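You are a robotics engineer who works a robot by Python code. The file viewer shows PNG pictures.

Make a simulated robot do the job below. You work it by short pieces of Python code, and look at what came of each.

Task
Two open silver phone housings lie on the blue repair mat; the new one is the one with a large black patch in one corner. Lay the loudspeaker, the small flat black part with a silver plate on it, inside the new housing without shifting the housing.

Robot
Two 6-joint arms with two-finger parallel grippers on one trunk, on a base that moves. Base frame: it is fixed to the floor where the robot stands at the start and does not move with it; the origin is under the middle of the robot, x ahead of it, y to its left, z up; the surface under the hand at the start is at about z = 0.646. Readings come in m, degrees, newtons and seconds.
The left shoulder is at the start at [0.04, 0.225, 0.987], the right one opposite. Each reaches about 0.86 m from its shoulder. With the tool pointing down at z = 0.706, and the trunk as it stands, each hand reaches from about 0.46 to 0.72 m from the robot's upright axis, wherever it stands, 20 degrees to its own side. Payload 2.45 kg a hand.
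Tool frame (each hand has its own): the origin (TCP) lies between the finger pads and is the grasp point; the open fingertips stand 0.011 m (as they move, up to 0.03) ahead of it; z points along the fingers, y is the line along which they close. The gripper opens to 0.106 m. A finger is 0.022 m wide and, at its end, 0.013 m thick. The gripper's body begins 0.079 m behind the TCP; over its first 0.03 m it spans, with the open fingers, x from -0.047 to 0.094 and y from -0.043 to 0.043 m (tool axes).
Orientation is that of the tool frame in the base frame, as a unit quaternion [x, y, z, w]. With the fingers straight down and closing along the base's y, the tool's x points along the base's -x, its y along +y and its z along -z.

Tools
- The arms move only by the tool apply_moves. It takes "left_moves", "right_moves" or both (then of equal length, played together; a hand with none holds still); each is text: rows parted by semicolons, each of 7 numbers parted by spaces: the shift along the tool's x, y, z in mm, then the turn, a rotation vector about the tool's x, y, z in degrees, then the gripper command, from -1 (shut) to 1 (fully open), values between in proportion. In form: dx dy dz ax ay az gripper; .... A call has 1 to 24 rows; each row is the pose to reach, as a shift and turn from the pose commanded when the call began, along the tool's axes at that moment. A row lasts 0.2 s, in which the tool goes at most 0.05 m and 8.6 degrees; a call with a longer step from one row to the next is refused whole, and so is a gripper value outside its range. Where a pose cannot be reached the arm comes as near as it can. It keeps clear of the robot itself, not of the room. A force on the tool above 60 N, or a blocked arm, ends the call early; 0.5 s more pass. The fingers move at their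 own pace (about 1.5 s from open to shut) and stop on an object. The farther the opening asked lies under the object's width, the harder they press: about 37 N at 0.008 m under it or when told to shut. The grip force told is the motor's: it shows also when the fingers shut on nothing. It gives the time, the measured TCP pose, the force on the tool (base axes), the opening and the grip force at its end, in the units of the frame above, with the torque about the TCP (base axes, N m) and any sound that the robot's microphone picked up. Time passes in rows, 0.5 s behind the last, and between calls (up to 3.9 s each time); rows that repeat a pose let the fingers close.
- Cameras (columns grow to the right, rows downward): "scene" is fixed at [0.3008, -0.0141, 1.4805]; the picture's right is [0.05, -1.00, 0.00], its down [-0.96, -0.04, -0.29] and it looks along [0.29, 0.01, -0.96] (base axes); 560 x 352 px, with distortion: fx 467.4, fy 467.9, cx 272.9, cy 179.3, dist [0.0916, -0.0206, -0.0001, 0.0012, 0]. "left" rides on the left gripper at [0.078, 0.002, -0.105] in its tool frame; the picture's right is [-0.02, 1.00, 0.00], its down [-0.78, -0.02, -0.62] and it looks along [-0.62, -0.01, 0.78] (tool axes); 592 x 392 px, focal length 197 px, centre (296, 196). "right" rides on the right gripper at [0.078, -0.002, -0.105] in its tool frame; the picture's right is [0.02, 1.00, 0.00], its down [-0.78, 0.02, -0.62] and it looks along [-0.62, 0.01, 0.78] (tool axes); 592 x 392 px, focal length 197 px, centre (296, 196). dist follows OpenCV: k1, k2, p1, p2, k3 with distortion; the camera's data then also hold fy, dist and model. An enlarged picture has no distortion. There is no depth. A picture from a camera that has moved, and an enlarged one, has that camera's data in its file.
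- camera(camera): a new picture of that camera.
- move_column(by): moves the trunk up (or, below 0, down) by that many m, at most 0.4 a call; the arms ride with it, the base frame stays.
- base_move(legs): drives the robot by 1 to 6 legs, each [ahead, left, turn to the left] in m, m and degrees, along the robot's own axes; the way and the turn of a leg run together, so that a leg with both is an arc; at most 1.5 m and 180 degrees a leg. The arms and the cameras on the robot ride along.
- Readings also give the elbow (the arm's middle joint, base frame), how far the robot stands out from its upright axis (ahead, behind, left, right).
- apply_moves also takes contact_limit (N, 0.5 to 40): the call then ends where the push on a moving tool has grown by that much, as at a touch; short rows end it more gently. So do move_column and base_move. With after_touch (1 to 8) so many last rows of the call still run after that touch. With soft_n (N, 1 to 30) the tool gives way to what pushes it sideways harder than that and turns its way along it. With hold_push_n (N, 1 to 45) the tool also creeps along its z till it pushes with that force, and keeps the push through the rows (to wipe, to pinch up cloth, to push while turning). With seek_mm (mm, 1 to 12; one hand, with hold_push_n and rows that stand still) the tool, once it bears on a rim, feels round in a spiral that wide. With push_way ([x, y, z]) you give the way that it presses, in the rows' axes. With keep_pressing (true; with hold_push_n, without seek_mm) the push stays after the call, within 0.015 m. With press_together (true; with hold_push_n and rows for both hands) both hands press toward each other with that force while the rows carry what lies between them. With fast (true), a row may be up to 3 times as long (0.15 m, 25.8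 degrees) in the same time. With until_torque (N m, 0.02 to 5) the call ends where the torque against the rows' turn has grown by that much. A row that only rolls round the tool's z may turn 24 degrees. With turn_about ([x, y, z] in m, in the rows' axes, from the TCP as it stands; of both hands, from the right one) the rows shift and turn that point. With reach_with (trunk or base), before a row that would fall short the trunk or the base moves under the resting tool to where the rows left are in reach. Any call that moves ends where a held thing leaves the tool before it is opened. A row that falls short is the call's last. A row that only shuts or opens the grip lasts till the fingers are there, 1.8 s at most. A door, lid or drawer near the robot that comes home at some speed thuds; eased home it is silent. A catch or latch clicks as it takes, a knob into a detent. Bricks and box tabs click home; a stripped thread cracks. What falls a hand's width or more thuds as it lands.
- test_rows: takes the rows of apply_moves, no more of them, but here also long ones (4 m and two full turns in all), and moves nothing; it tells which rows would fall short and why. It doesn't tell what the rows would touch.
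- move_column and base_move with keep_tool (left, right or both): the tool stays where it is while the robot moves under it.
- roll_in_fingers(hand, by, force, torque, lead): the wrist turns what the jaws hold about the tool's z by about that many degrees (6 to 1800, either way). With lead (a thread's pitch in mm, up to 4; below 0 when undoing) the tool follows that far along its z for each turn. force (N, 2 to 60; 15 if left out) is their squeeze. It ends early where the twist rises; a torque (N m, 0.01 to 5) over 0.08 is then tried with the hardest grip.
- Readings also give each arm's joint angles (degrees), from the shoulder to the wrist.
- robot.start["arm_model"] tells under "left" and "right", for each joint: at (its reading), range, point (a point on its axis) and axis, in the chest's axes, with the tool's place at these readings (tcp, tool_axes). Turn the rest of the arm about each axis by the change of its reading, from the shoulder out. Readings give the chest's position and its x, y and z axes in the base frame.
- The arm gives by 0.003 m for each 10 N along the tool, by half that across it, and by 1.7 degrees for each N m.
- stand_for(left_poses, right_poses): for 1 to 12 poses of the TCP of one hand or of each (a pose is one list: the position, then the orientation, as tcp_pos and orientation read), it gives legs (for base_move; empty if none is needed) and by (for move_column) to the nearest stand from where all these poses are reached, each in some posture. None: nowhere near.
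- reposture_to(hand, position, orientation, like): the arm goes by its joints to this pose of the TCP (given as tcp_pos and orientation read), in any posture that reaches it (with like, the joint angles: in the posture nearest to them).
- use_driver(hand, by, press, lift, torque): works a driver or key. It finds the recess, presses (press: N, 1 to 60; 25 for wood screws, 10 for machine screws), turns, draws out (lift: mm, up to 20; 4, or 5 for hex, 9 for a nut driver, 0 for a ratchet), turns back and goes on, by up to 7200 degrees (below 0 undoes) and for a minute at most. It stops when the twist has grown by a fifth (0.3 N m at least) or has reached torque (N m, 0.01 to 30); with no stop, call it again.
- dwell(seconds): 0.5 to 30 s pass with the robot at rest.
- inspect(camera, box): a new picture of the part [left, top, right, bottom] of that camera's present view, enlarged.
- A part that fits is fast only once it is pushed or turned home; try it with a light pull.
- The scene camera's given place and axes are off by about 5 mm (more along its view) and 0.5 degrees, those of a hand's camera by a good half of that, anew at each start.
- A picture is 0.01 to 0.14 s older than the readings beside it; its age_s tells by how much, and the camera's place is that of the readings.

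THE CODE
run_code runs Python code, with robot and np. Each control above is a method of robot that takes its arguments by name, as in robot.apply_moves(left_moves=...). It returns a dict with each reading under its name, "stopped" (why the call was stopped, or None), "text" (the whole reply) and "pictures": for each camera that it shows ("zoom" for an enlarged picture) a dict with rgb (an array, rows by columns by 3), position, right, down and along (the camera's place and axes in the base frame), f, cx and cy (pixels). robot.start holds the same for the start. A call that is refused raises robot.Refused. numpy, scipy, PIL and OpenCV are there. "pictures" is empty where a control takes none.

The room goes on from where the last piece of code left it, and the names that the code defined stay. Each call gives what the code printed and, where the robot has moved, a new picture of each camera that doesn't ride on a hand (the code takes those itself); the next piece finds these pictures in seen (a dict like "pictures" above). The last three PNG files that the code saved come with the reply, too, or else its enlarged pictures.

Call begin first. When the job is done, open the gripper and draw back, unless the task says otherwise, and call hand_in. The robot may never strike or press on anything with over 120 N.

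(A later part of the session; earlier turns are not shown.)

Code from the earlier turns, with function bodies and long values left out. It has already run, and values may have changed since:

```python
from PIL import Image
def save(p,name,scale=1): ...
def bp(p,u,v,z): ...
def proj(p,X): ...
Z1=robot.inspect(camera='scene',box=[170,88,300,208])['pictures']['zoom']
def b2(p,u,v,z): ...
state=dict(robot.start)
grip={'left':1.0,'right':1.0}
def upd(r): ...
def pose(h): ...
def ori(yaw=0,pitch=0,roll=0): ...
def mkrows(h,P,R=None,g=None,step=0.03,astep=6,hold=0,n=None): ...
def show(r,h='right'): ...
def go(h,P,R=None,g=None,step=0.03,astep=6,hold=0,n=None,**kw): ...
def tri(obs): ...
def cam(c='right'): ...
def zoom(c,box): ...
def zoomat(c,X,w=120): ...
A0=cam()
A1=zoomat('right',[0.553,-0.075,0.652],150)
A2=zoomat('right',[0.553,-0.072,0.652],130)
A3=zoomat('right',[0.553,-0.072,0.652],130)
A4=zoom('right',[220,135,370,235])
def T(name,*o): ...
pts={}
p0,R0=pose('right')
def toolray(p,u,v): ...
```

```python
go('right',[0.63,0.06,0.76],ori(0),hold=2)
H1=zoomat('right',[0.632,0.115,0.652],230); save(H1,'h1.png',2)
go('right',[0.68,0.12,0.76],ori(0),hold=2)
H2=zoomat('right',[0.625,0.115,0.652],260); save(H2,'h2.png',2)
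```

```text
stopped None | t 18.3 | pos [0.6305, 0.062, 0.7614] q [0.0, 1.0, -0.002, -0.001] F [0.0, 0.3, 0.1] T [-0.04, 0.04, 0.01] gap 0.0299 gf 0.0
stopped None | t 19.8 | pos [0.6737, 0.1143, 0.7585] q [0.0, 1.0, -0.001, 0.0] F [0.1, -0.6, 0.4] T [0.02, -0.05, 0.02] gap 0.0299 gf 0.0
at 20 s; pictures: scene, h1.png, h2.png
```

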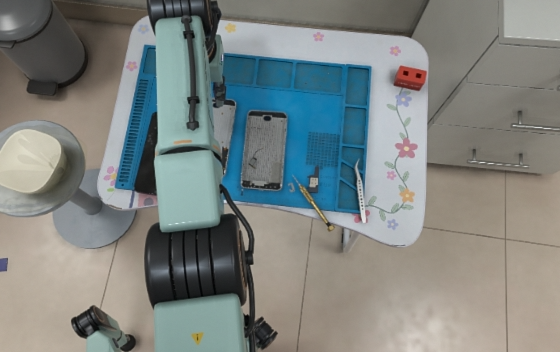

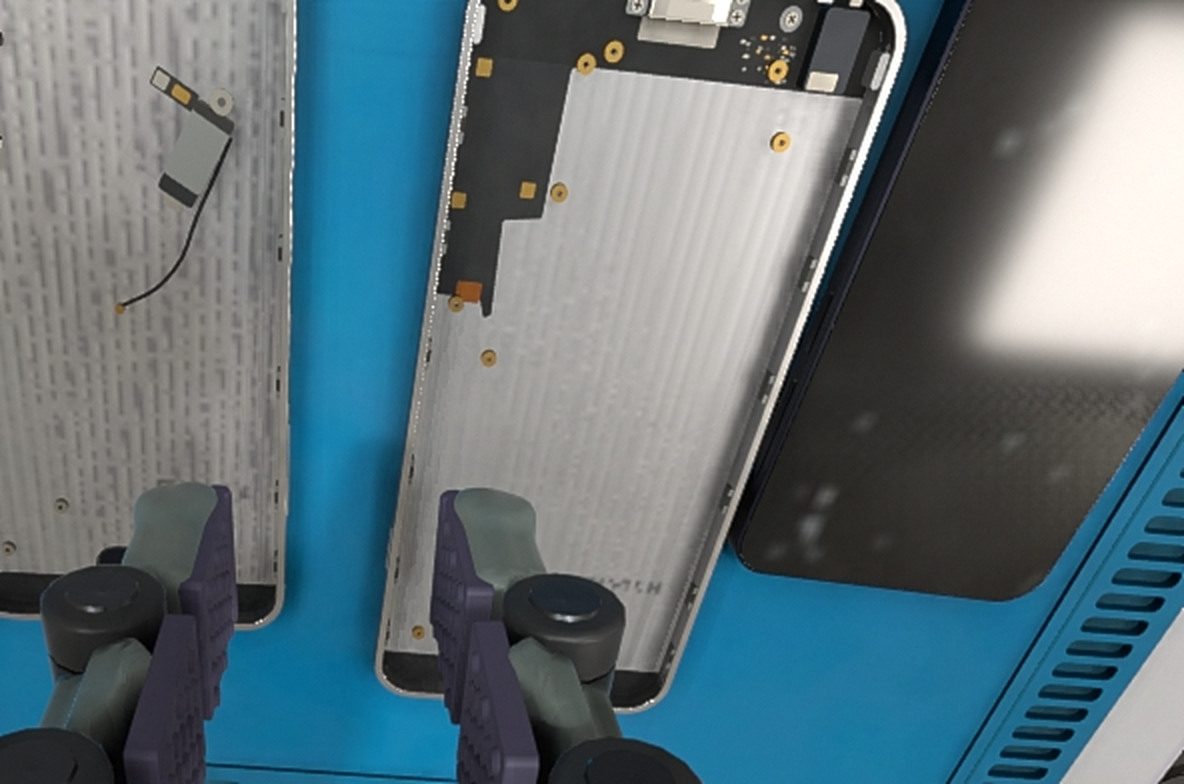

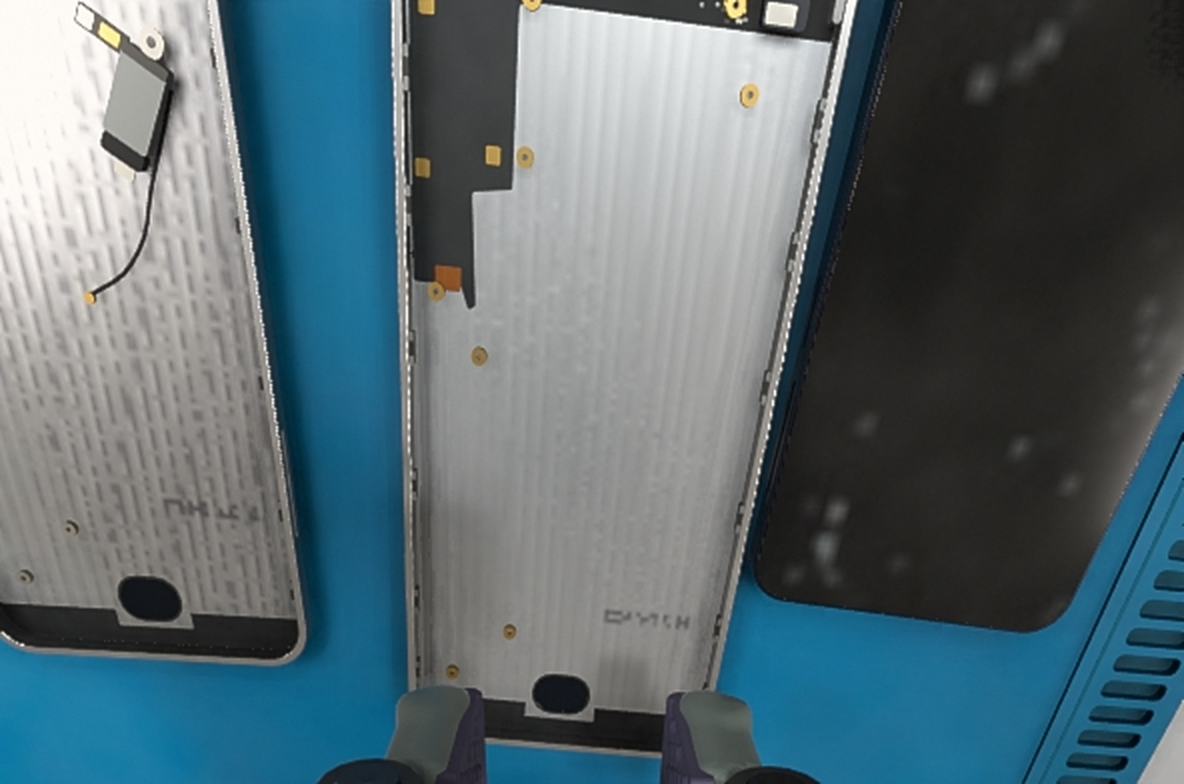

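```python
hb={}
hb['b1']=T('boss1',(H1,488,358),(H2,479,356))
hb['b2']=T('boss2',(H1,559,192),(H2,525,157))
hb['b3']=T('boss3',(H1,780,142),(H2,749,95))
hb['b5']=T('boss5',(H1,418,632),(H2,452,671))
hb['pad']=T('pad (floor)',(H1,528,190),(H2,493,155))
hb['cor']=T('patch corner (floor)',(H1,542,218),(H2,512,189))
hb['cor2']=T('strip end (floor)',(H1,860,98),(H2,830,41))
for n,(u,v) in dict(rimR1=(396,50),rimR2=(411,680),rimL1=(848,30),rimL2=(713,680),far=(570,752)).items(): print(n,b2(H2,u,v,0.656))
for n,(u,v) in dict(b4=(510,631),cam=(561,693)).items(): print(n,b2(H2,u,v,0.650))
for P in ([0.655,0.118,0.72],[0.655,0.118,0.678],[0.645,0.118,0.678],[0.665,0.118,0.678]):
    print(P,robot.test_rows(right_moves=mkrows('right',P,ori(-4),n=1))['text'])
print(state['right_joint angles'])
```

```text
boss1 [0.6258 0.0917 0.6513] [array([-0.5,  0.6]), array([ 0.5, -0.7])]
boss2 [0.5939 0.1018 0.6513] [array([-1.1,  1.2]), array([ 1. , -1.5])]
boss3 [0.5846 0.1415 0.6522] [array([-1.5,  1.4]), array([ 1.4, -1.8])]
boss5 [0.6947 0.0815 0.6521] [array([-0. ,  0.1]), array([ 0.1, -0.1])]
pad (floor) [0.5938 0.0959 0.6507] [array([-1. ,  1.1]), array([ 0.9, -1.4])]
patch corner (floor) [0.5986 0.0993 0.651 ] [array([-1. ,  1.1]), array([ 0.9, -1.4])]
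strip end (floor) [0.5773 0.1545 0.651 ] [array([-1.4,  1.2]), array([ 1.3, -1.6])]
rimR1 [0.5809 0.0802 0.656 ]
rimR2 [0.6956 0.0717 0.656 ]
rimL1 [0.5768 0.1559 0.656 ]
rimL2 [0.6938 0.1466 0.656 ]
far [0.715  0.1114 0.656 ]
b4 [0.6849 0.0962 0.65  ]
cam [0.7012 0.1088 0.65  ]
[0.655, 0.118, 0.72] every row is in reach
[0.655, 0.118, 0.678] every row is in reach
[0.645, 0.118, 0.678] every row is in reach
[0.665, 0.118, 0.678] every row is in reach
[95.3, -9.4, 0.0, 12.7, 0.8, -82.4, 9.3]
at 20 s; pictures: scene
```

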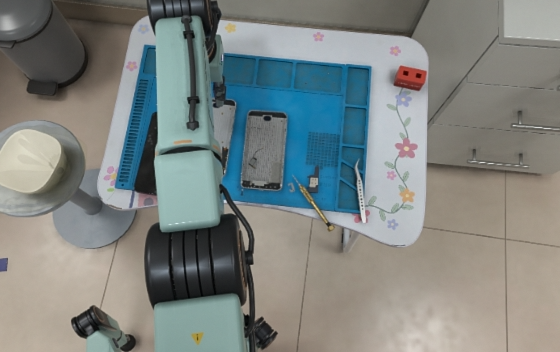

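```python
go('right',[0.55,-0.05,0.77],ori(0),hold=1)
r=upd(robot.base_move(legs=[[0.05,0,0]])); show(r); print(r['robot x, y, heading'])
go('right',[0.583,-0.0875,0.715],ori(-1.3),g=-0.66,hold=3)
B0=zoom('right',[216,100,376,206]); save(B0,'b0.png',2)
print(state['right_joint angles'])
```

```text
stopped None | t 22.4 | pos [0.5494, -0.0519, 0.7682] q [0.0, 1.0, 0.0, 0.001] F [0.7, 0.0, 0.2] T [-0.02, -0.01, -0.02] gap 0.0299 gf 0.2
stopped None | t 24.6 | pos [0.5964, -0.0519, 0.7685] q [0.001, 1.0, 0.0, 0.002] F [0.1, -0.6, 0.6] T [-0.01, -0.02, 0.02] gap 0.0299 gf 0.1
[0.0499, 0.2335, -0.0]
stopped None | t 25.8 | pos [0.5849, -0.0865, 0.7154] q [0.01, 1.0, 0.002, -0.001] F [0.3, 0.9, 0.3] T [-0.01, -0.01, 0.02] gap 0.0175 gf 0.0
[126.6, 15.1, 0.0, 86.2, -13.6, -40.2, -0.6]
at 26 s; pictures: scene, b0.png
```

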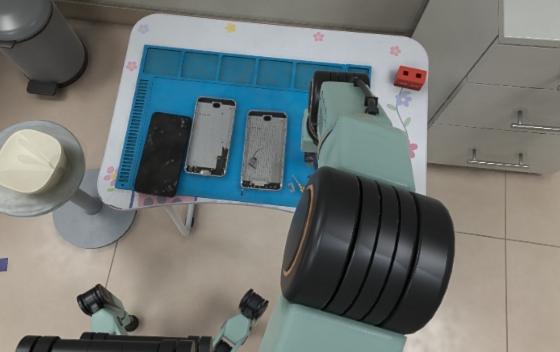

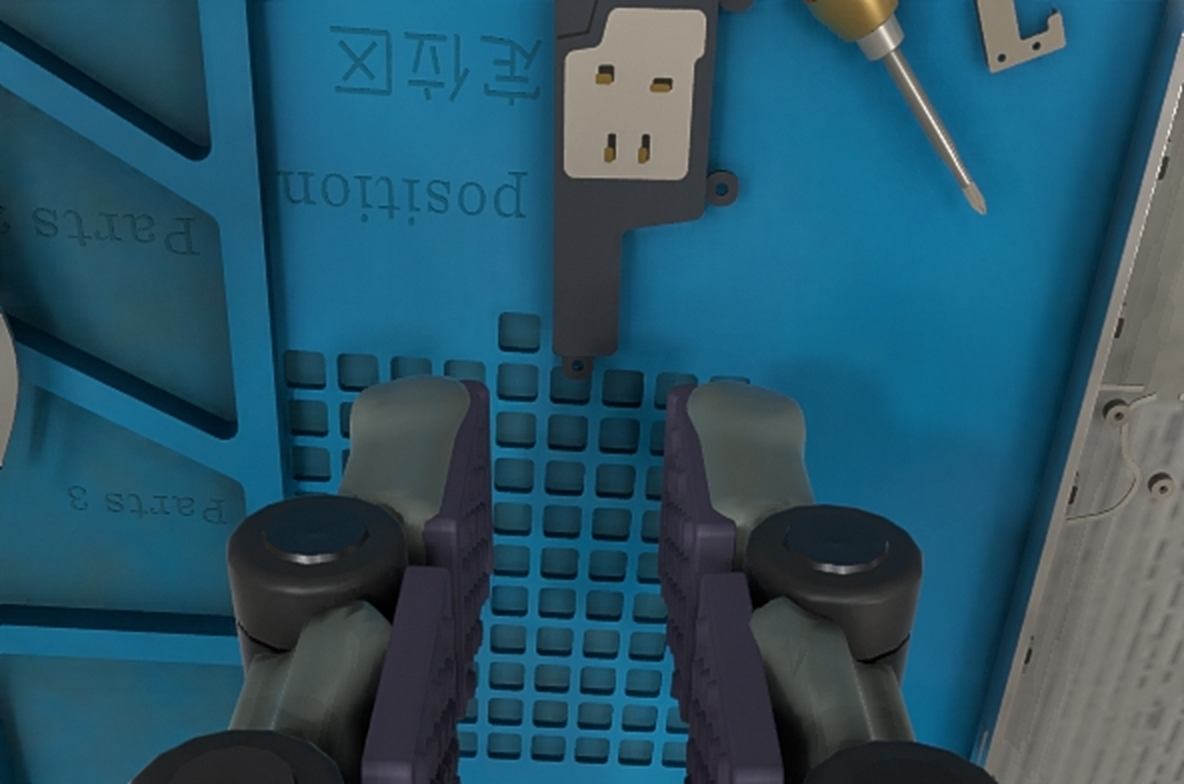

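```python
def tips(p,pp):
    global p0,R0
    p0,R0=pose('right'); out=[]
    for n,(u,v),x in pp:
        o,d=toolray(p,u/2,v/2); X=o+d*(x-o[0])/d[0]; out.append(X)
        print(n,'tool',X,'base',p0+R0.apply(X))
    return out
tips(B0,[('Lnear',(488,383),0.011),('Lfar',(493,570),-0.011),('Rnear',(668,388),0.011),('Rfar',(659,572),-0.011)])
for n,(u,v),z in (('neck inner',(623,232),0.652),('neck tl',(617,354),0.652),('neck tr',(554,354),0.652),('edge',(555,20),0.652),('tabtop',(577,366),0.6508),('tab1',(721,189),0.6508)):
    X=b2(B0,u,v,z); print(n,X,'tool',R0.inv().apply(X-p0))
T('tabtop',(B0,577,366),(A2,357,681),(A3,511,680));
```

```text
Lnear tool [ 0.011  -0.0123  0.0313] base [ 0.5736 -0.0984  0.6841]
Lfar tool [-0.011  -0.0122  0.0303] base [ 0.5956 -0.0988  0.685 ]
Rnear tool [0.011  0.0061 0.0309] base [ 0.574  -0.0801  0.6845]
Rfar tool [-0.011   0.0062  0.0305] base [ 0.596  -0.0804  0.6849]
neck inner [ 0.5699 -0.0841  0.652 ] tool [0.0149 0.0019 0.0634]
neck tl [ 0.5853 -0.0846  0.652 ] tool [-0.0005  0.0016  0.0634]
neck tr [ 0.5853 -0.0925  0.652 ] tool [-0.0006 -0.0062  0.0634]
edge [ 0.5468 -0.0917  0.652 ] tool [ 0.0379 -0.0062  0.0635]
tabtop [ 0.5874 -0.0896  0.6508] tool [-0.0027 -0.0033  0.0646]
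tab1 [ 0.5653 -0.0727  0.6508] tool [0.0197 0.0131 0.0647]
tabtop [ 0.5867 -0.089   0.6508] [array([ 2.5, -2.8]), array([-1.7,  0.8]), array([-1.3,  2.2])]
at 26 s; pictures: none, as the robot has not moved
```

```python
r=upd(robot.dwell(seconds=0.5)); show(r)
B1=zoom('right',[216,100,376,206])
p0,R0=pose('right')
for B in (B0,B1):
    print(B['position'],B['along'],'in tool',R0.inv().apply(B['position']-p0),R0.inv().apply(B['along']),R0.inv().apply(B['right']))
tips(B1,[('Lnear',(488,383),0.011),('Lfar',(493,570),-0.011),('Rnear',(668,388),0.011),('Rfar',(659,572),-0.011)])
save(B1,'b1.png',2)
```

```text
stopped None | t 26.3 | pos [0.5848, -0.0866, 0.7154] q [0.01, 1.0, 0.001, -0.001] F [0.3, 0.1, -0.1] T [-0.01, 0.01, 0.0] gap 0.0175 gf 0.1
[ 0.5071 -0.0882  0.8212] [ 0.6226  0.0021 -0.7825] in tool [ 0.0779 -0.0029 -0.1056] [-0.624   0.013   0.7813] [ 0.0199  0.9998 -0.0007]
[ 0.5069 -0.0882  0.8212] [ 0.6225  0.0019 -0.7826] in tool [ 0.0781 -0.0029 -0.1056] [-0.6239  0.0128  0.7814] [ 0.02    0.9998 -0.0004]
Lnear tool [ 0.011  -0.0122  0.0316] base [ 0.5735 -0.0985  0.6838]
Lfar tool [-0.011  -0.0121  0.0305] base [ 0.5955 -0.0988  0.6848]
Rnear tool [0.011  0.0062 0.0312] base [ 0.5739 -0.0801  0.6843]
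Rfar tool [-0.011   0.0063  0.0307] base [ 0.5959 -0.0804  0.6847]
at 26 s; pictures: scene, b1.png
```

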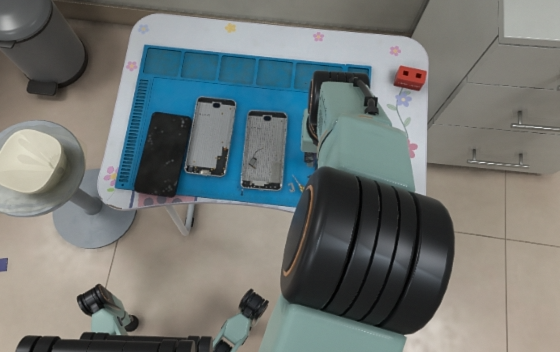

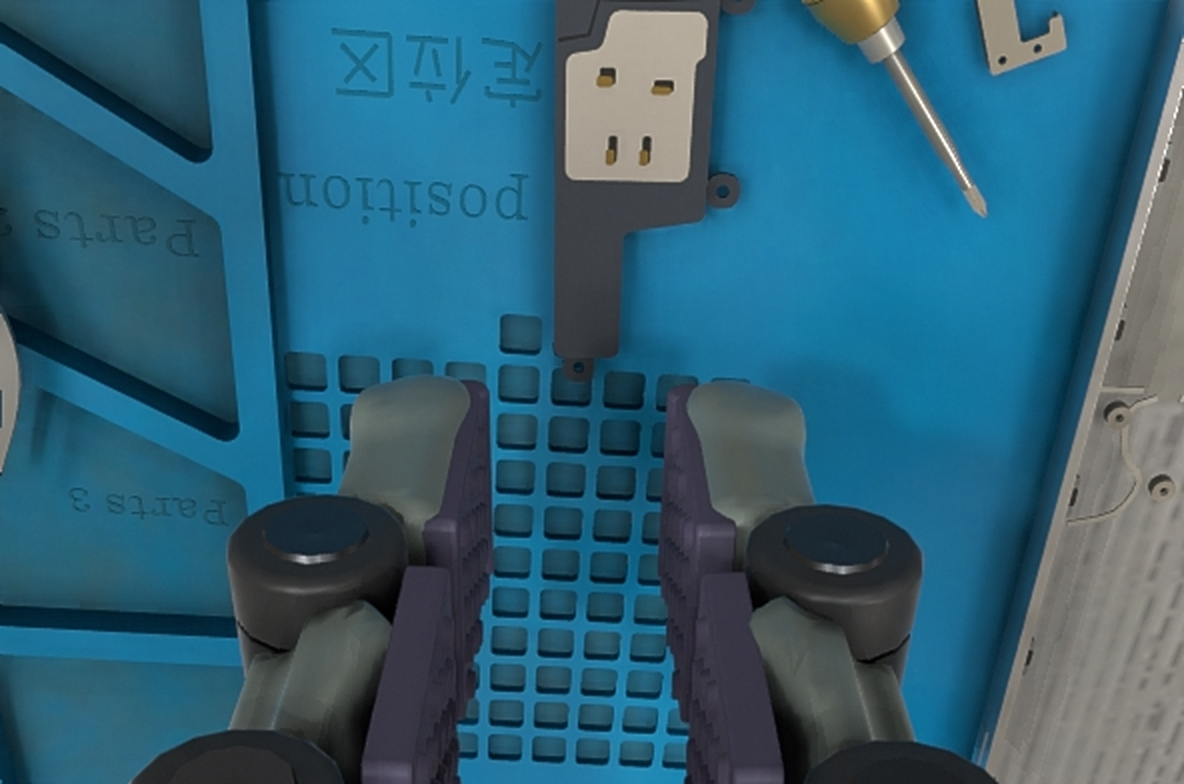

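```python
def rel(dx=0,dy=0,dz=0,ax=0,ay=0,az=0,g=None,n=1,hold=0,h='right',**kw):
    if g is None: g=grip[h]
    grip[h]=g
    v=np.array([dx,dy,dz,ax,ay,az],float)
    rows=[list(v*i/n)+[g] for i in range(1,n+1)]; rows+=[rows[-1]]*hold
    r=upd(robot.apply_moves(**{h+'_moves':'; '.join(' '.join('%.3f'%x for x in q) for q in rows)},**kw)); show(r,h); return r
rel(1.5,1.0,29,n=6,hold=2,contact_limit=4)
B2=zoom('right',[236,115,356,195]); save(B2,'b2.png',2)
```

```text
stopped None | t 28.1 | pos [0.5824, -0.0858, 0.687] q [0.01, 1.0, 0.001, 0.0] F [0.0, -0.2, 0.1] T [-0.02, -0.01, 0.01] gap 0.0175 gf 0.1
at 28 s; pictures: scene, b2.png
```

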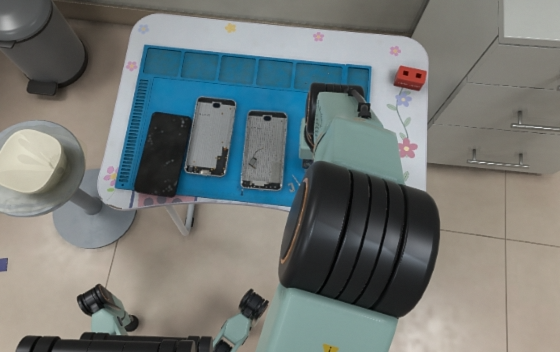

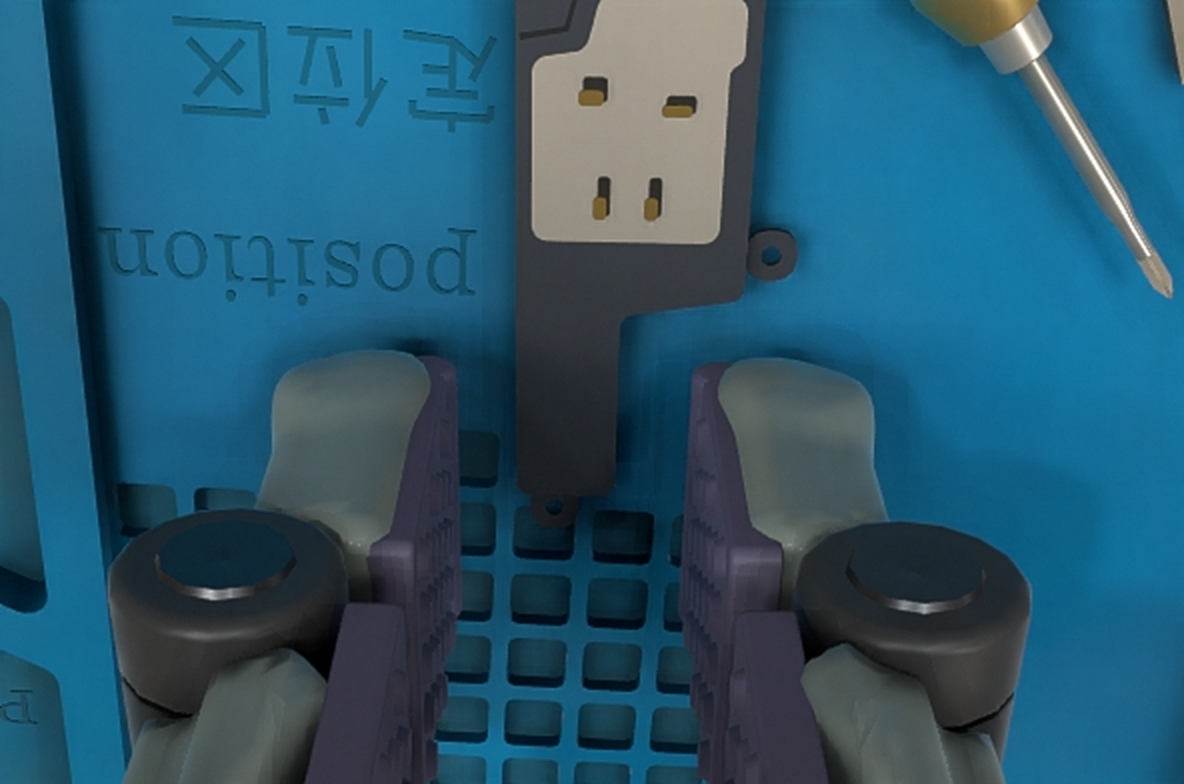

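```python
rel(0,-0.5,1.5,n=1,hold=1)
r=rel(0,0,11,n=22,contact_limit=2.0)
print(r['text'])
r=upd(robot.dwell(seconds=0.6)); show(r)
B3=zoom('right',[236,115,356,195]); save(B3,'b3.png',2)
```

```text
stopped None | t 28.9 | pos [0.5823, -0.085, 0.6844] q [0.01, 1.0, 0.001, 0.0] F [0.2, 0.6, 0.2] T [0.03, 0.04, 0.0] gap 0.0175 gf 0.1
stopped stopped in row 15 (right hand): the force on the tool changed by as much as was asked; the commanded pose now lies on the row's line, as far along as the tool got | t 32.4 | pos [0.5824, -0.0866, 0.6791] q [0.01, 1.0, 0.001, -0.001] F [0.0, 0.6, 0.4] T [-0.01, 0.01, 0.01] gap 0.0175 gf 0.1
time_s: 32.4
left_tcp_pos: [0.5738, 0.459, 0.8807]
left_orientation: [0.002, 1.0, 0.001, 0.001]
left_contact_force: [0.2, -0.9, 0.4]
left_ft_torque: [0.0, 0.01, 0.0]
left_finger_gap: 0.106
left_grip_force: 0.0
left_joint angles: [146.3, -0.1, 0.0, 89.5, -0.1, -56.8, -0.1]
left_elbow: [0.2937, 0.4604, 1.2443]
right_tcp_pos: [0.5824, -0.0866, 0.6791]
right_orientation: [0.01, 1.0, 0.001, -0.001]
right_contact_force: [0.0, 0.6, 0.4]
right_ft_torque: [-0.01, 0.01, 0.01]
right_finger_gap: 0.0175
right_grip_force: 0.1
right_joint angles: [121.8, 14.7, 0.0, 85.1, -12.7, -36.6, -1.1]
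right_elbow: [0.3695, -0.0735, 1.1311]
right joints allow a turn about the tool's z of: [170.0, -170.0]
trunk travel left (down, up): [-0.103, 0.402]
robot x, y, heading: [0.0502, 0.2335, -0.0]
stands out: [0.581, 0.331, 0.39, 0.389]
chest position: [0.0498, 0.235, 0.9899]
chest axes: [[1.0, -0.0009, 0.0], [0.0009, 1.0, 0.0], [0.0, 0.0, 1.0]]
stopped in row 15 (right hand): the force on the tool changed by as much as was asked; the commanded pose now lies on the row's line, as far along as the tool got
stopped None | t 33.0 | pos [0.5824, -0.0866, 0.6791] q [0.01, 1.0, 0.001, -0.001] F [0.1, -0.5, -0.1] T [-0.01, -0.02, 0.01] gap 0.0175 gf 0.1
at 33 s; pictures: scene, b3.png
```

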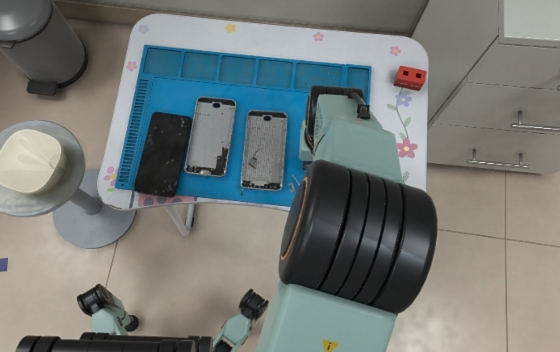

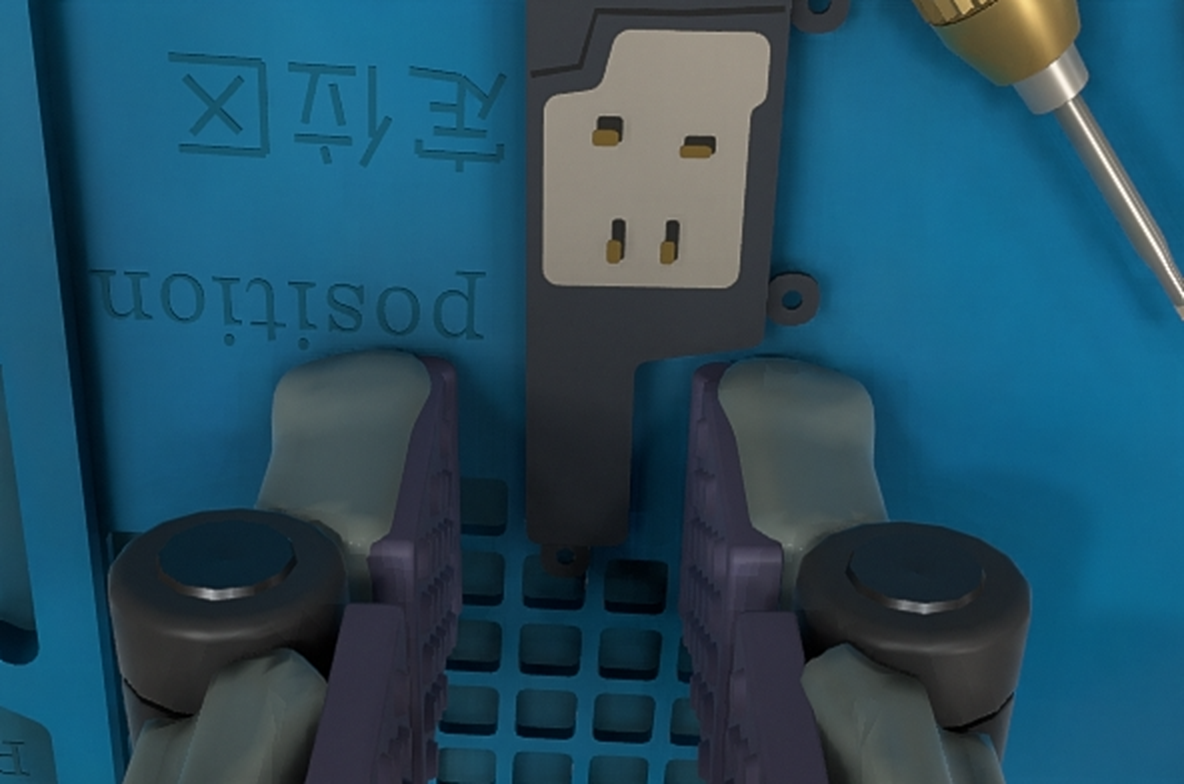

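```python
rel(-0.3,0.3,-0.3,n=1)
rows=[[0,0,0,0,0,0,g] for g in (-0.74,-0.80,-0.86,-0.92,-0.92,-0.92,-0.92)]
r=upd(robot.apply_moves(right_moves='; '.join(' '.join(str(x) for x in q) for q in rows))); grip['right']=-0.92; show(r)
B4=zoom('right',[236,105,356,185]); save(B4,'b4.png',2)
```

```text
stopped None | t 33.3 | pos [0.5824, -0.0866, 0.6791] q [0.01, 1.0, 0.001, -0.001] F [-1.0, 0.3, -1.1] T [0.01, 0.0, 0.01] gap 0.0175 gf 0.0
stopped None | t 35.1 | pos [0.5824, -0.0866, 0.6791] q [0.01, 1.0, 0.001, -0.001] F [-0.8, 0.5, -0.8] T [0.01, 0.02, 0.0] gap 0.0081 gf 27.1
at 35 s; pictures: scene, b4.png
```

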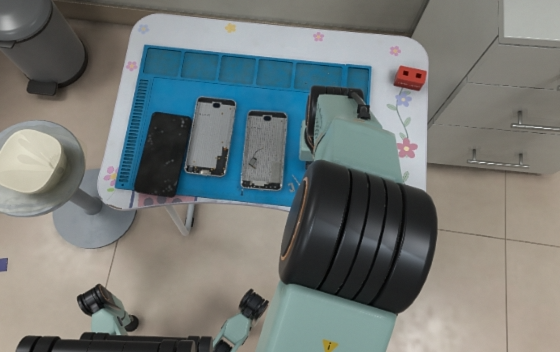

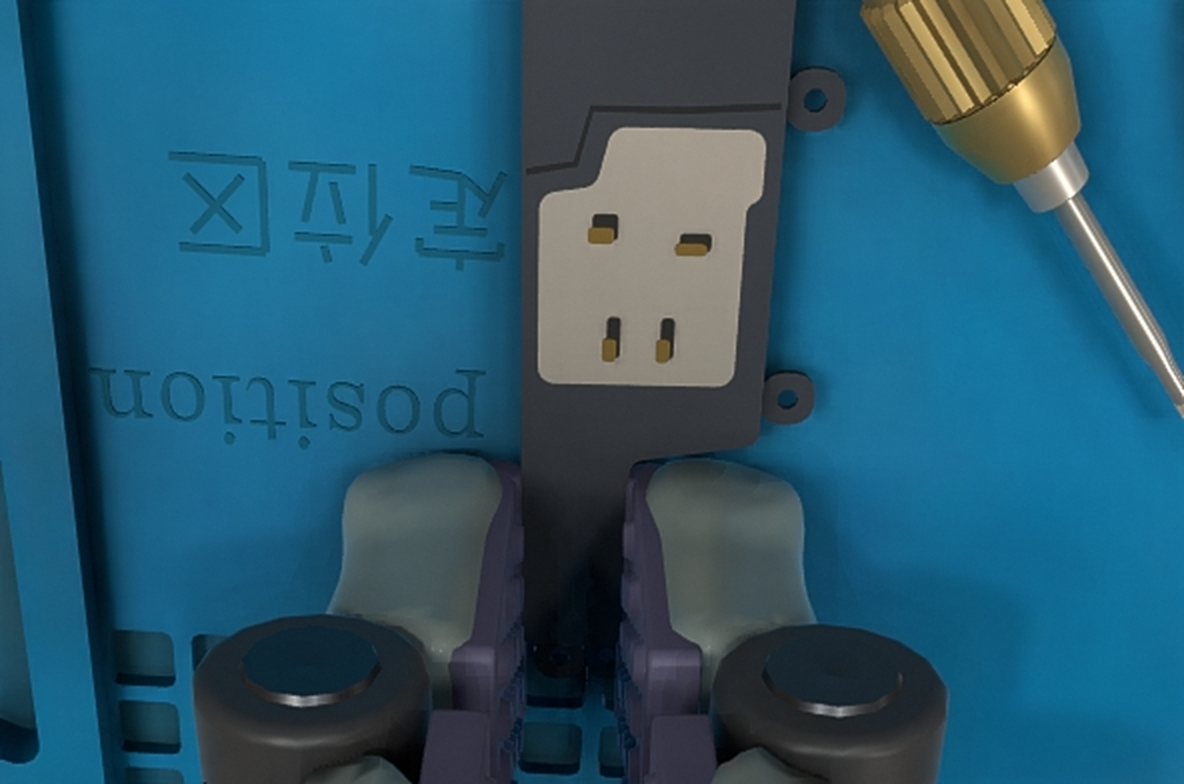

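```python
rel(0,0,-12,n=6,hold=1)
B5=zoom('right',[236,105,356,185]); save(B5,'b5.png',2)
```

```text
stopped None | t 37.0 | pos [0.5833, -0.0859, 0.6916] q [0.01, 1.0, 0.002, -0.001] F [-0.2, 0.2, -0.8] T [-0.03, 0.0, -0.03] gap 0.0081 gf 27.6
at 37 s; pictures: scene, b5.png
```

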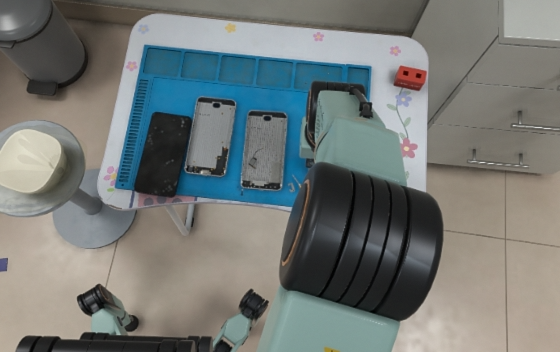

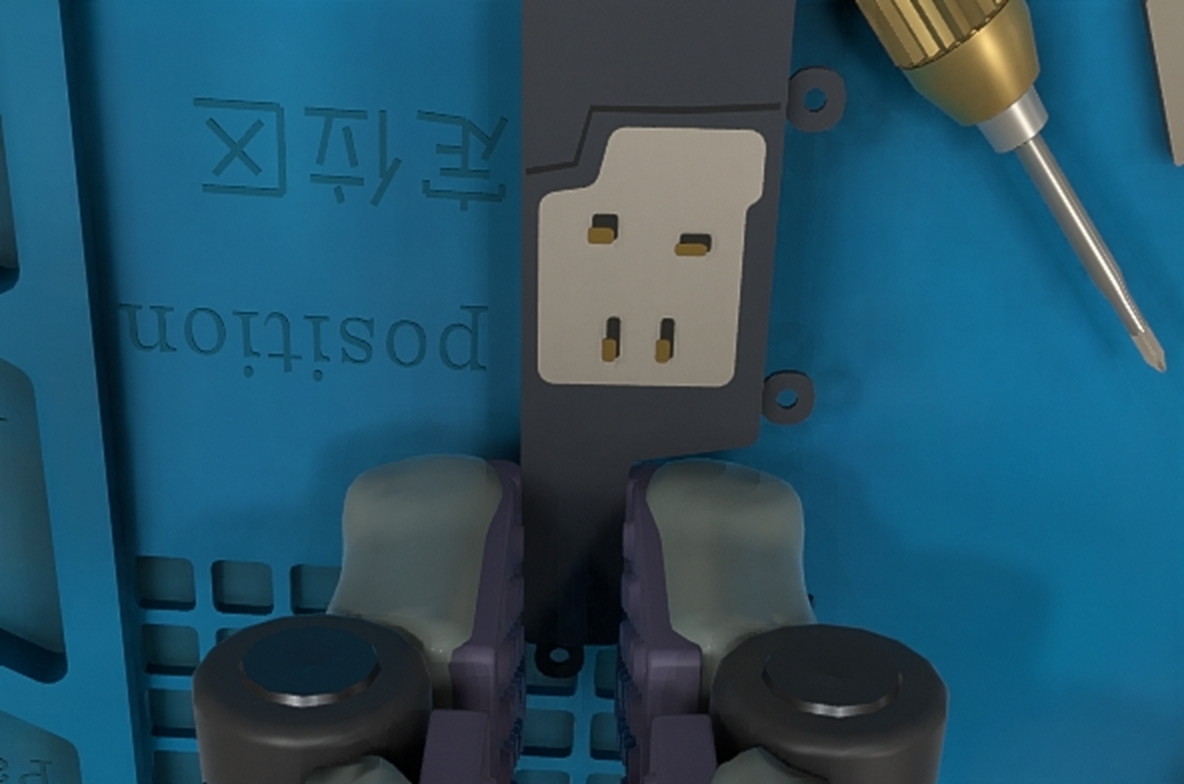

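```python
rel(0,0,-28,n=4)
print(robot.test_rows(right_moves=mkrows('right',[0.657,0.112,0.718],ori(-4.4),step=0.015))['text'])
go('right',[0.657,0.112,0.718],ori(-4.4),step=0.015,hold=3)
C0=zoom('right',[166,50,426,222]); save(C0,'c0.png',2)
print(state['right_joint angles'])
```

```text
stopped None | t 38.3 | pos [0.5821, -0.0864, 0.7198] q [0.01, 1.0, 0.001, -0.001] F [0.2, 0.9, -0.3] T [0.01, -0.02, 0.05] gap 0.0081 gf 27.3
every row is in reach
stopped None | t 42.0 | pos [0.6568, 0.1115, 0.7164] q [0.039, 0.999, 0.002, 0.001] F [-0.7, -0.3, 0.8] T [-0.01, -0.02, 0.01] gap 0.0081 gf 27.9
[115.2, -11.7, 0.0, 61.9, 6.4, -52.9, 11.2]
at 42 s; pictures: scene, c0.png
```

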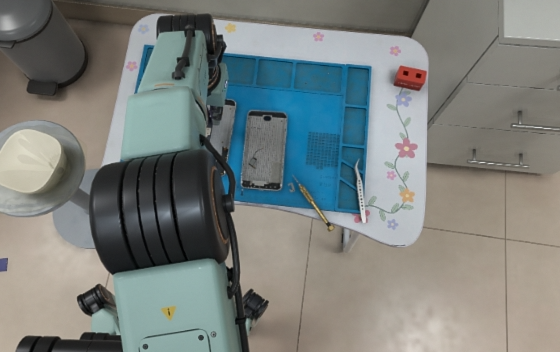

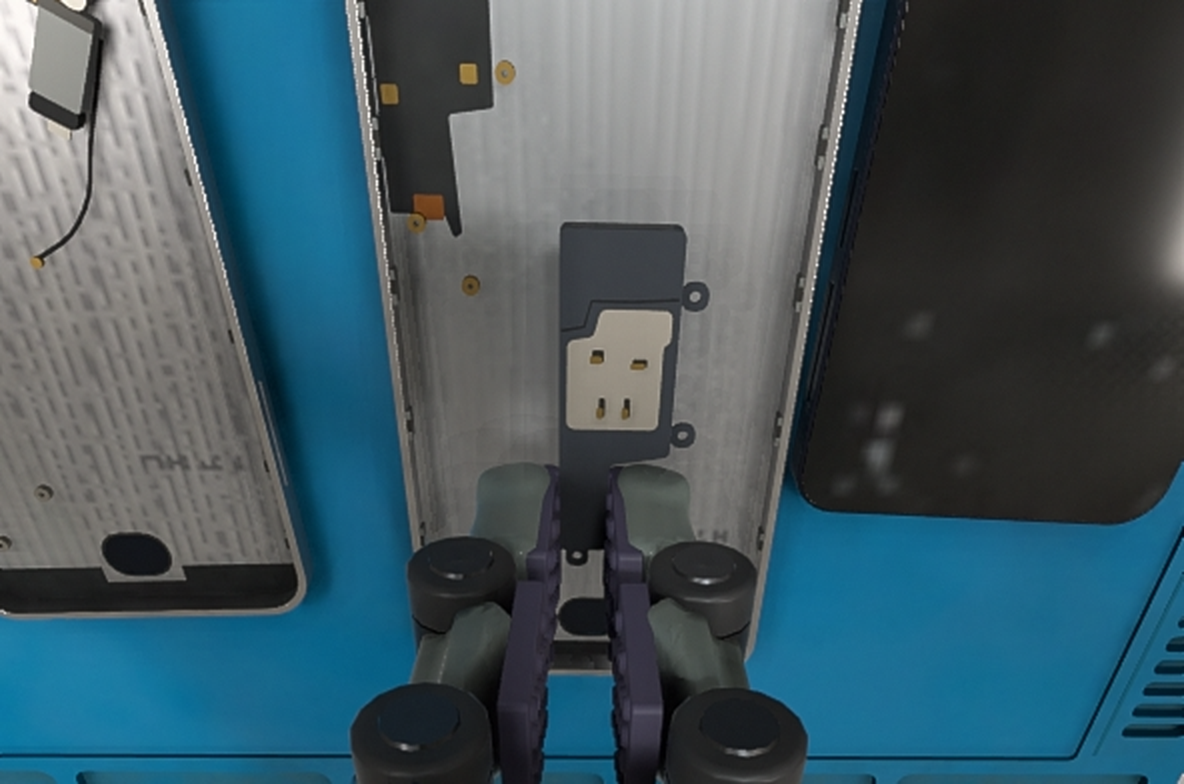

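```python
rel(0,0,28,n=7,hold=2,contact_limit=3)
C1=zoom('right',[166,50,426,222]); save(C1,'c1.png',2)
```

```text
stopped None | t 44.0 | pos [0.6585, 0.1122, 0.6887] q [0.039, 0.999, 0.002, 0.001] F [-0.2, 0.5, -0.6] T [0.01, -0.01, -0.04] gap 0.0081 gf 27.3
at 44 s; pictures: scene, c1.png
```

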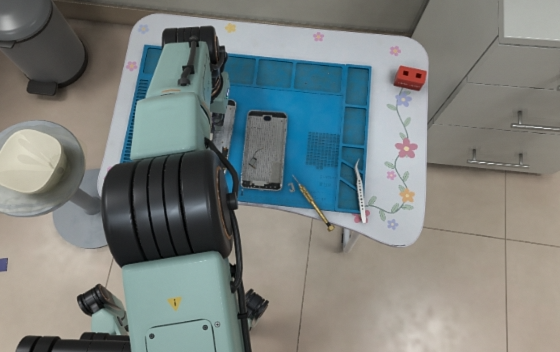

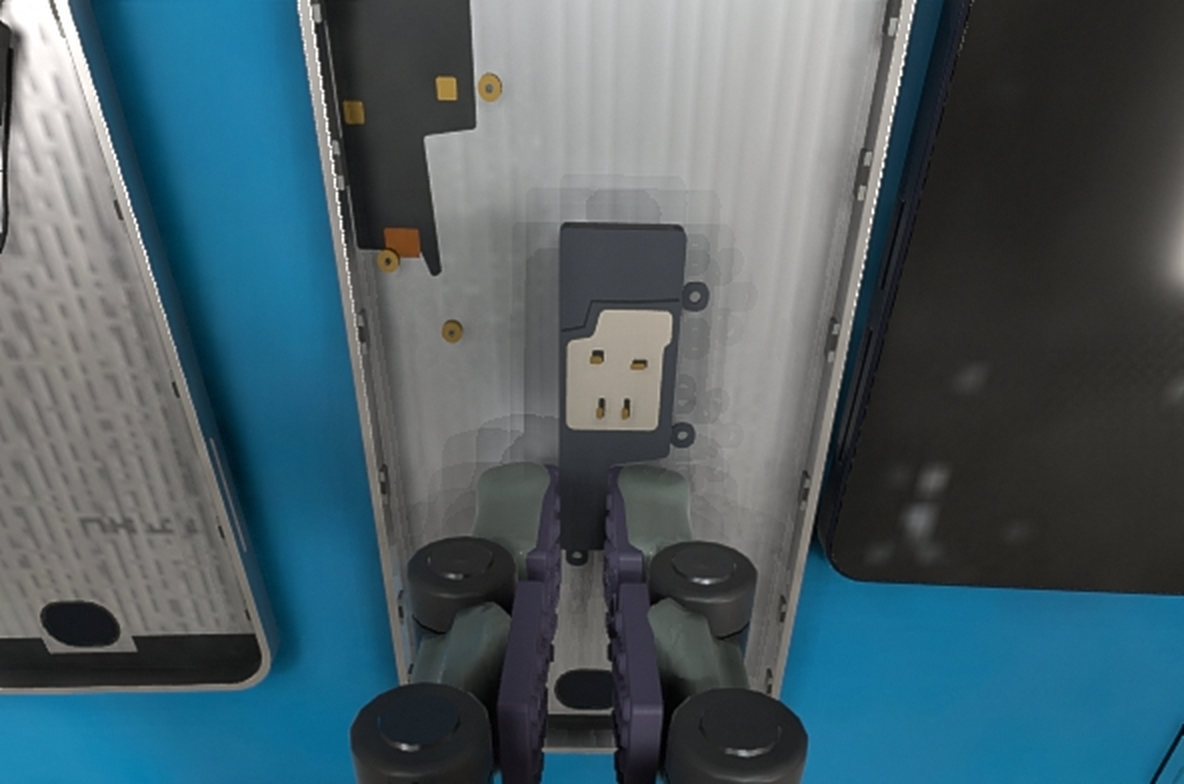

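```python
r=rel(0,0,11,n=22,contact_limit=1.8)
r=upd(robot.dwell(seconds=0.6)); show(r)
C2=zoom('right',[166,50,426,222]); save(C2,'c2.png',2)
```

```text
stopped stopped in row 22 (right hand): the force on the tool changed by as much as was asked; the commanded pose now lies on the row's line, as far along as the tool got | t 49.0 | pos [0.658, 0.1123, 0.6795] q [0.039, 0.999, 0.002, 0.0] F [-0.8, -0.3, -0.2] T [0.01, 0.04, 0.01] gap 0.0081 gf 27.1
stopped None | t 49.6 | pos [0.6581, 0.1124, 0.6797] q [0.039, 0.999, 0.002, 0.001] F [0.1, 0.5, 0.6] T [0.01, 0.0, 0.01] gap 0.0081 gf 27.3
at 50 s; pictures: scene, c2.png
```

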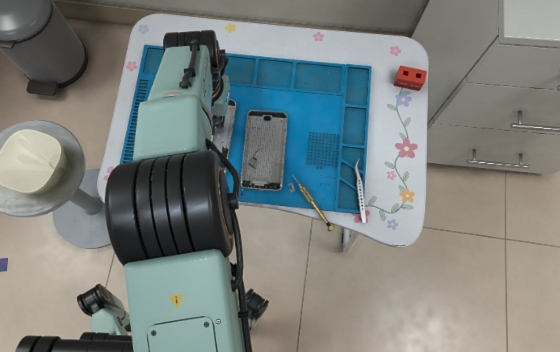

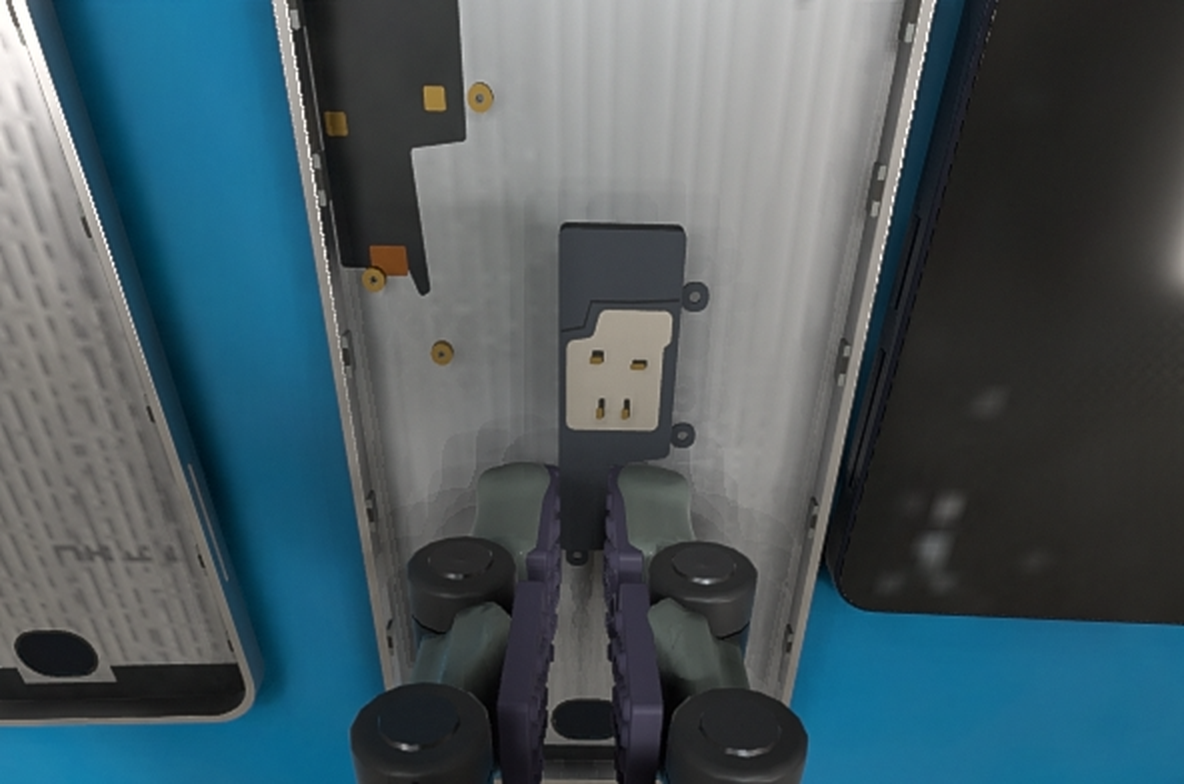

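```python
rel(0,0,0,g=-0.74,n=1,hold=4)
C3=zoom('right',[166,50,426,222]); save(C3,'c3.png',2)
if state['right_finger_gap']>0.011:
    rel(0,0,-10,n=5)
    rel(0,0,-30,n=3,hold=1)
    C4=zoom('right',[166,50,426,222]); save(C4,'c4.png',2)
```

```text
stopped None | t 51.0 | pos [0.6581, 0.1126, 0.6798] q [0.039, 0.999, -0.002, 0.001] F [-0.1, -0.1, 0.1] T [0.02, 0.0, -0.01] gap 0.0139 gf 0.1
stopped None | t 52.4 | pos [0.6583, 0.1108, 0.6888] q [0.039, 0.999, -0.002, 0.001] F [0.5, 0.5, 0.7] T [-0.02, 0.0, 0.01] gap 0.0139 gf 0.0
stopped None | t 53.4 | pos [0.6591, 0.1124, 0.7196] q [0.039, 0.999, -0.002, 0.001] F [-1.1, -0.5, -0.1] T [0.01, -0.04, 0.0] gap 0.0139 gf 0.1
at 53 s; pictures: scene, c3.png, c4.png
```

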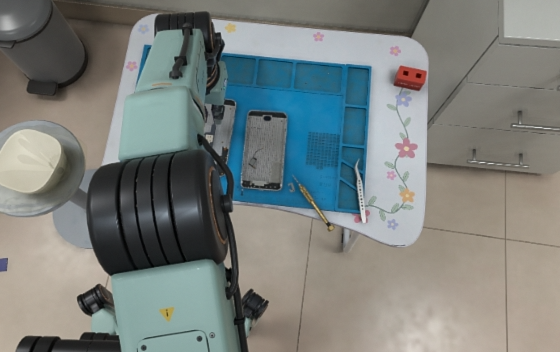

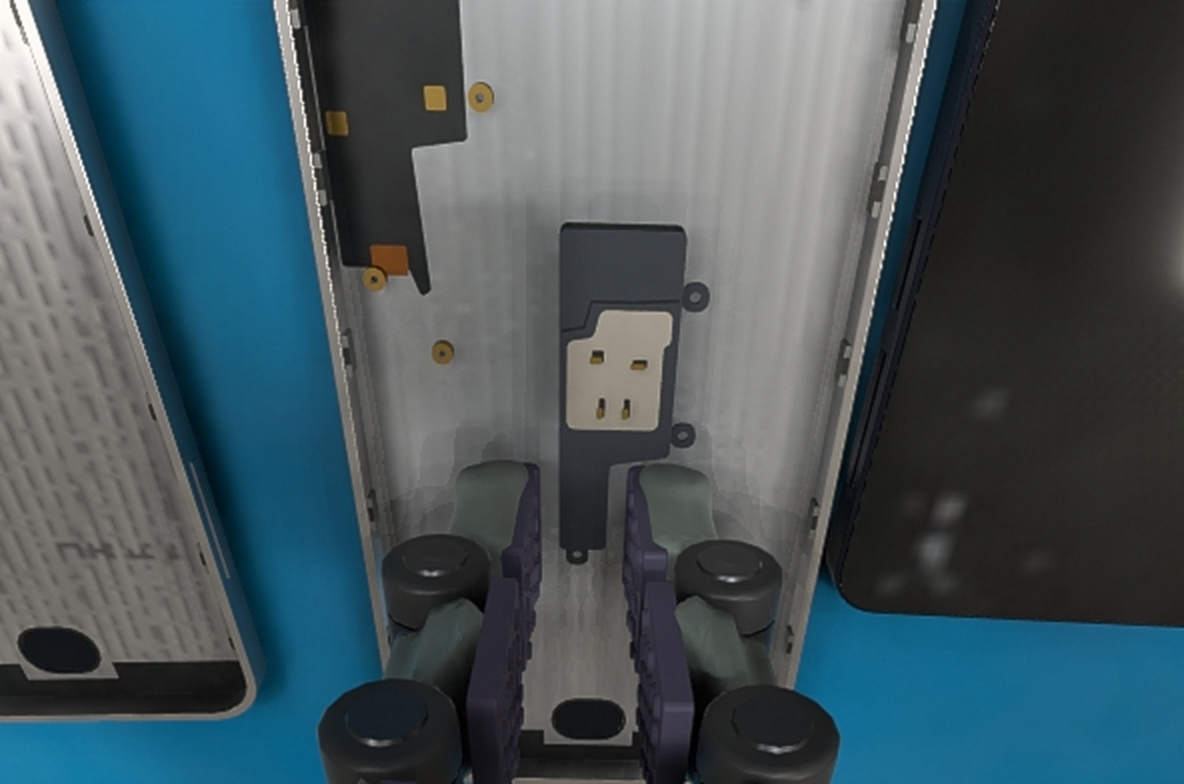

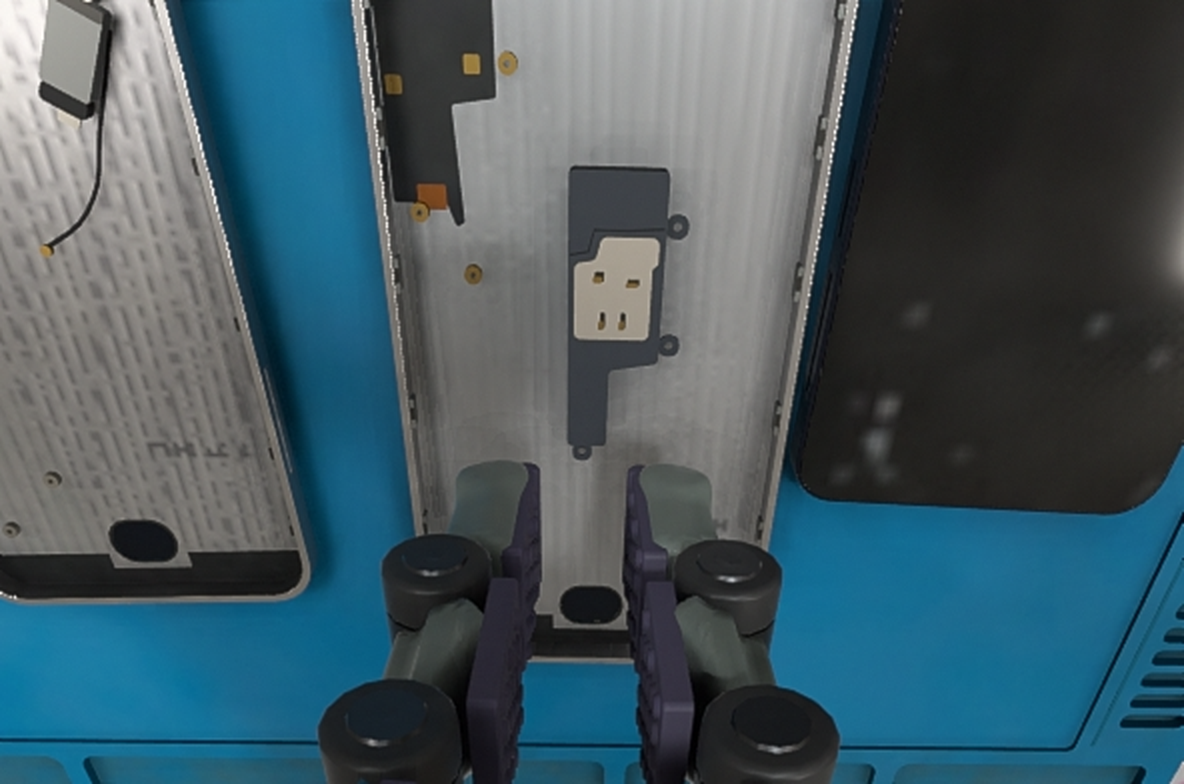

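```python
go('right',[0.63,0.10,0.80],ori(0))
go('right',[0.58,-0.17,0.86],ori(0),g=1.0,hold=3)
r=upd(robot.dwell(seconds=2)); show(r)
F1=robot.inspect(camera='scene',box=[170,88,300,208])['pictures']['zoom']; save(F1,'f1.png',2)
import cv2
a=cv2.cvtColor(np.asarray(Z1['rgb']).astype(np.uint8),cv2.COLOR_RGB2GRAY).astype(np.float32)
b=cv2.cvtColor(np.asarray(F1['rgb']).astype(np.uint8),cv2.COLOR_RGB2GRAY).astype(np.float32)
for n,(x0,y0,x1,y1) in dict(new_top=(160,15,290,70),new_bottom=(128,215,260,265),old=(295,60,440,300),driver=(440,250,490,330)).items():
    w=cv2.createHanningWindow((x1-x0,y1-y0),cv2.CV_32F)
    s,resp=cv2.phaseCorrelate(a[y0:y1,x0:x1].copy(),b[y0:y1,x0:x1].copy(),w); print(n,'shift mm',np.round(np.array(s)*0.65,2),round(resp,2))
Image.fromarray(np.clip(np.abs(a-b)*3,0,255).astype(np.uint8)).resize((1120,700)).save('diff.png')
```

```text
stopped None | t 54.6 | pos [0.6298, 0.0992, 0.8] q [0.001, 1.0, 0.0, 0.0] F [0.3, 0.0, 0.4] T [0.01, -0.01, -0.02] gap 0.0139 gf 0.0
stopped None | t 57.4 | pos [0.5795, -0.1697, 0.8594] q [0.001, 1.0, 0.0, 0.0] F [-0.6, -0.5, 0.3] T [0.01, -0.01, 0.01] gap 0.1057 gf 0.0
stopped None | t 59.4 | pos [0.5798, -0.169, 0.8583] q [0.001, 1.0, 0.0, 0.0] F [0.2, 0.2, -0.1] T [-0.01, -0.01, 0.01] gap 0.1057 gf 0.0
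new_top shift mm [0.3  0.01] 0.99
new_bottom shift mm [ 0.34 -0.03] 0.99
old shift mm [-0.  0.] 0.97
driver shift mm [-0.04 -0.17] 0.97
at 59 s; pictures: scene, f1.png, diff.png
```

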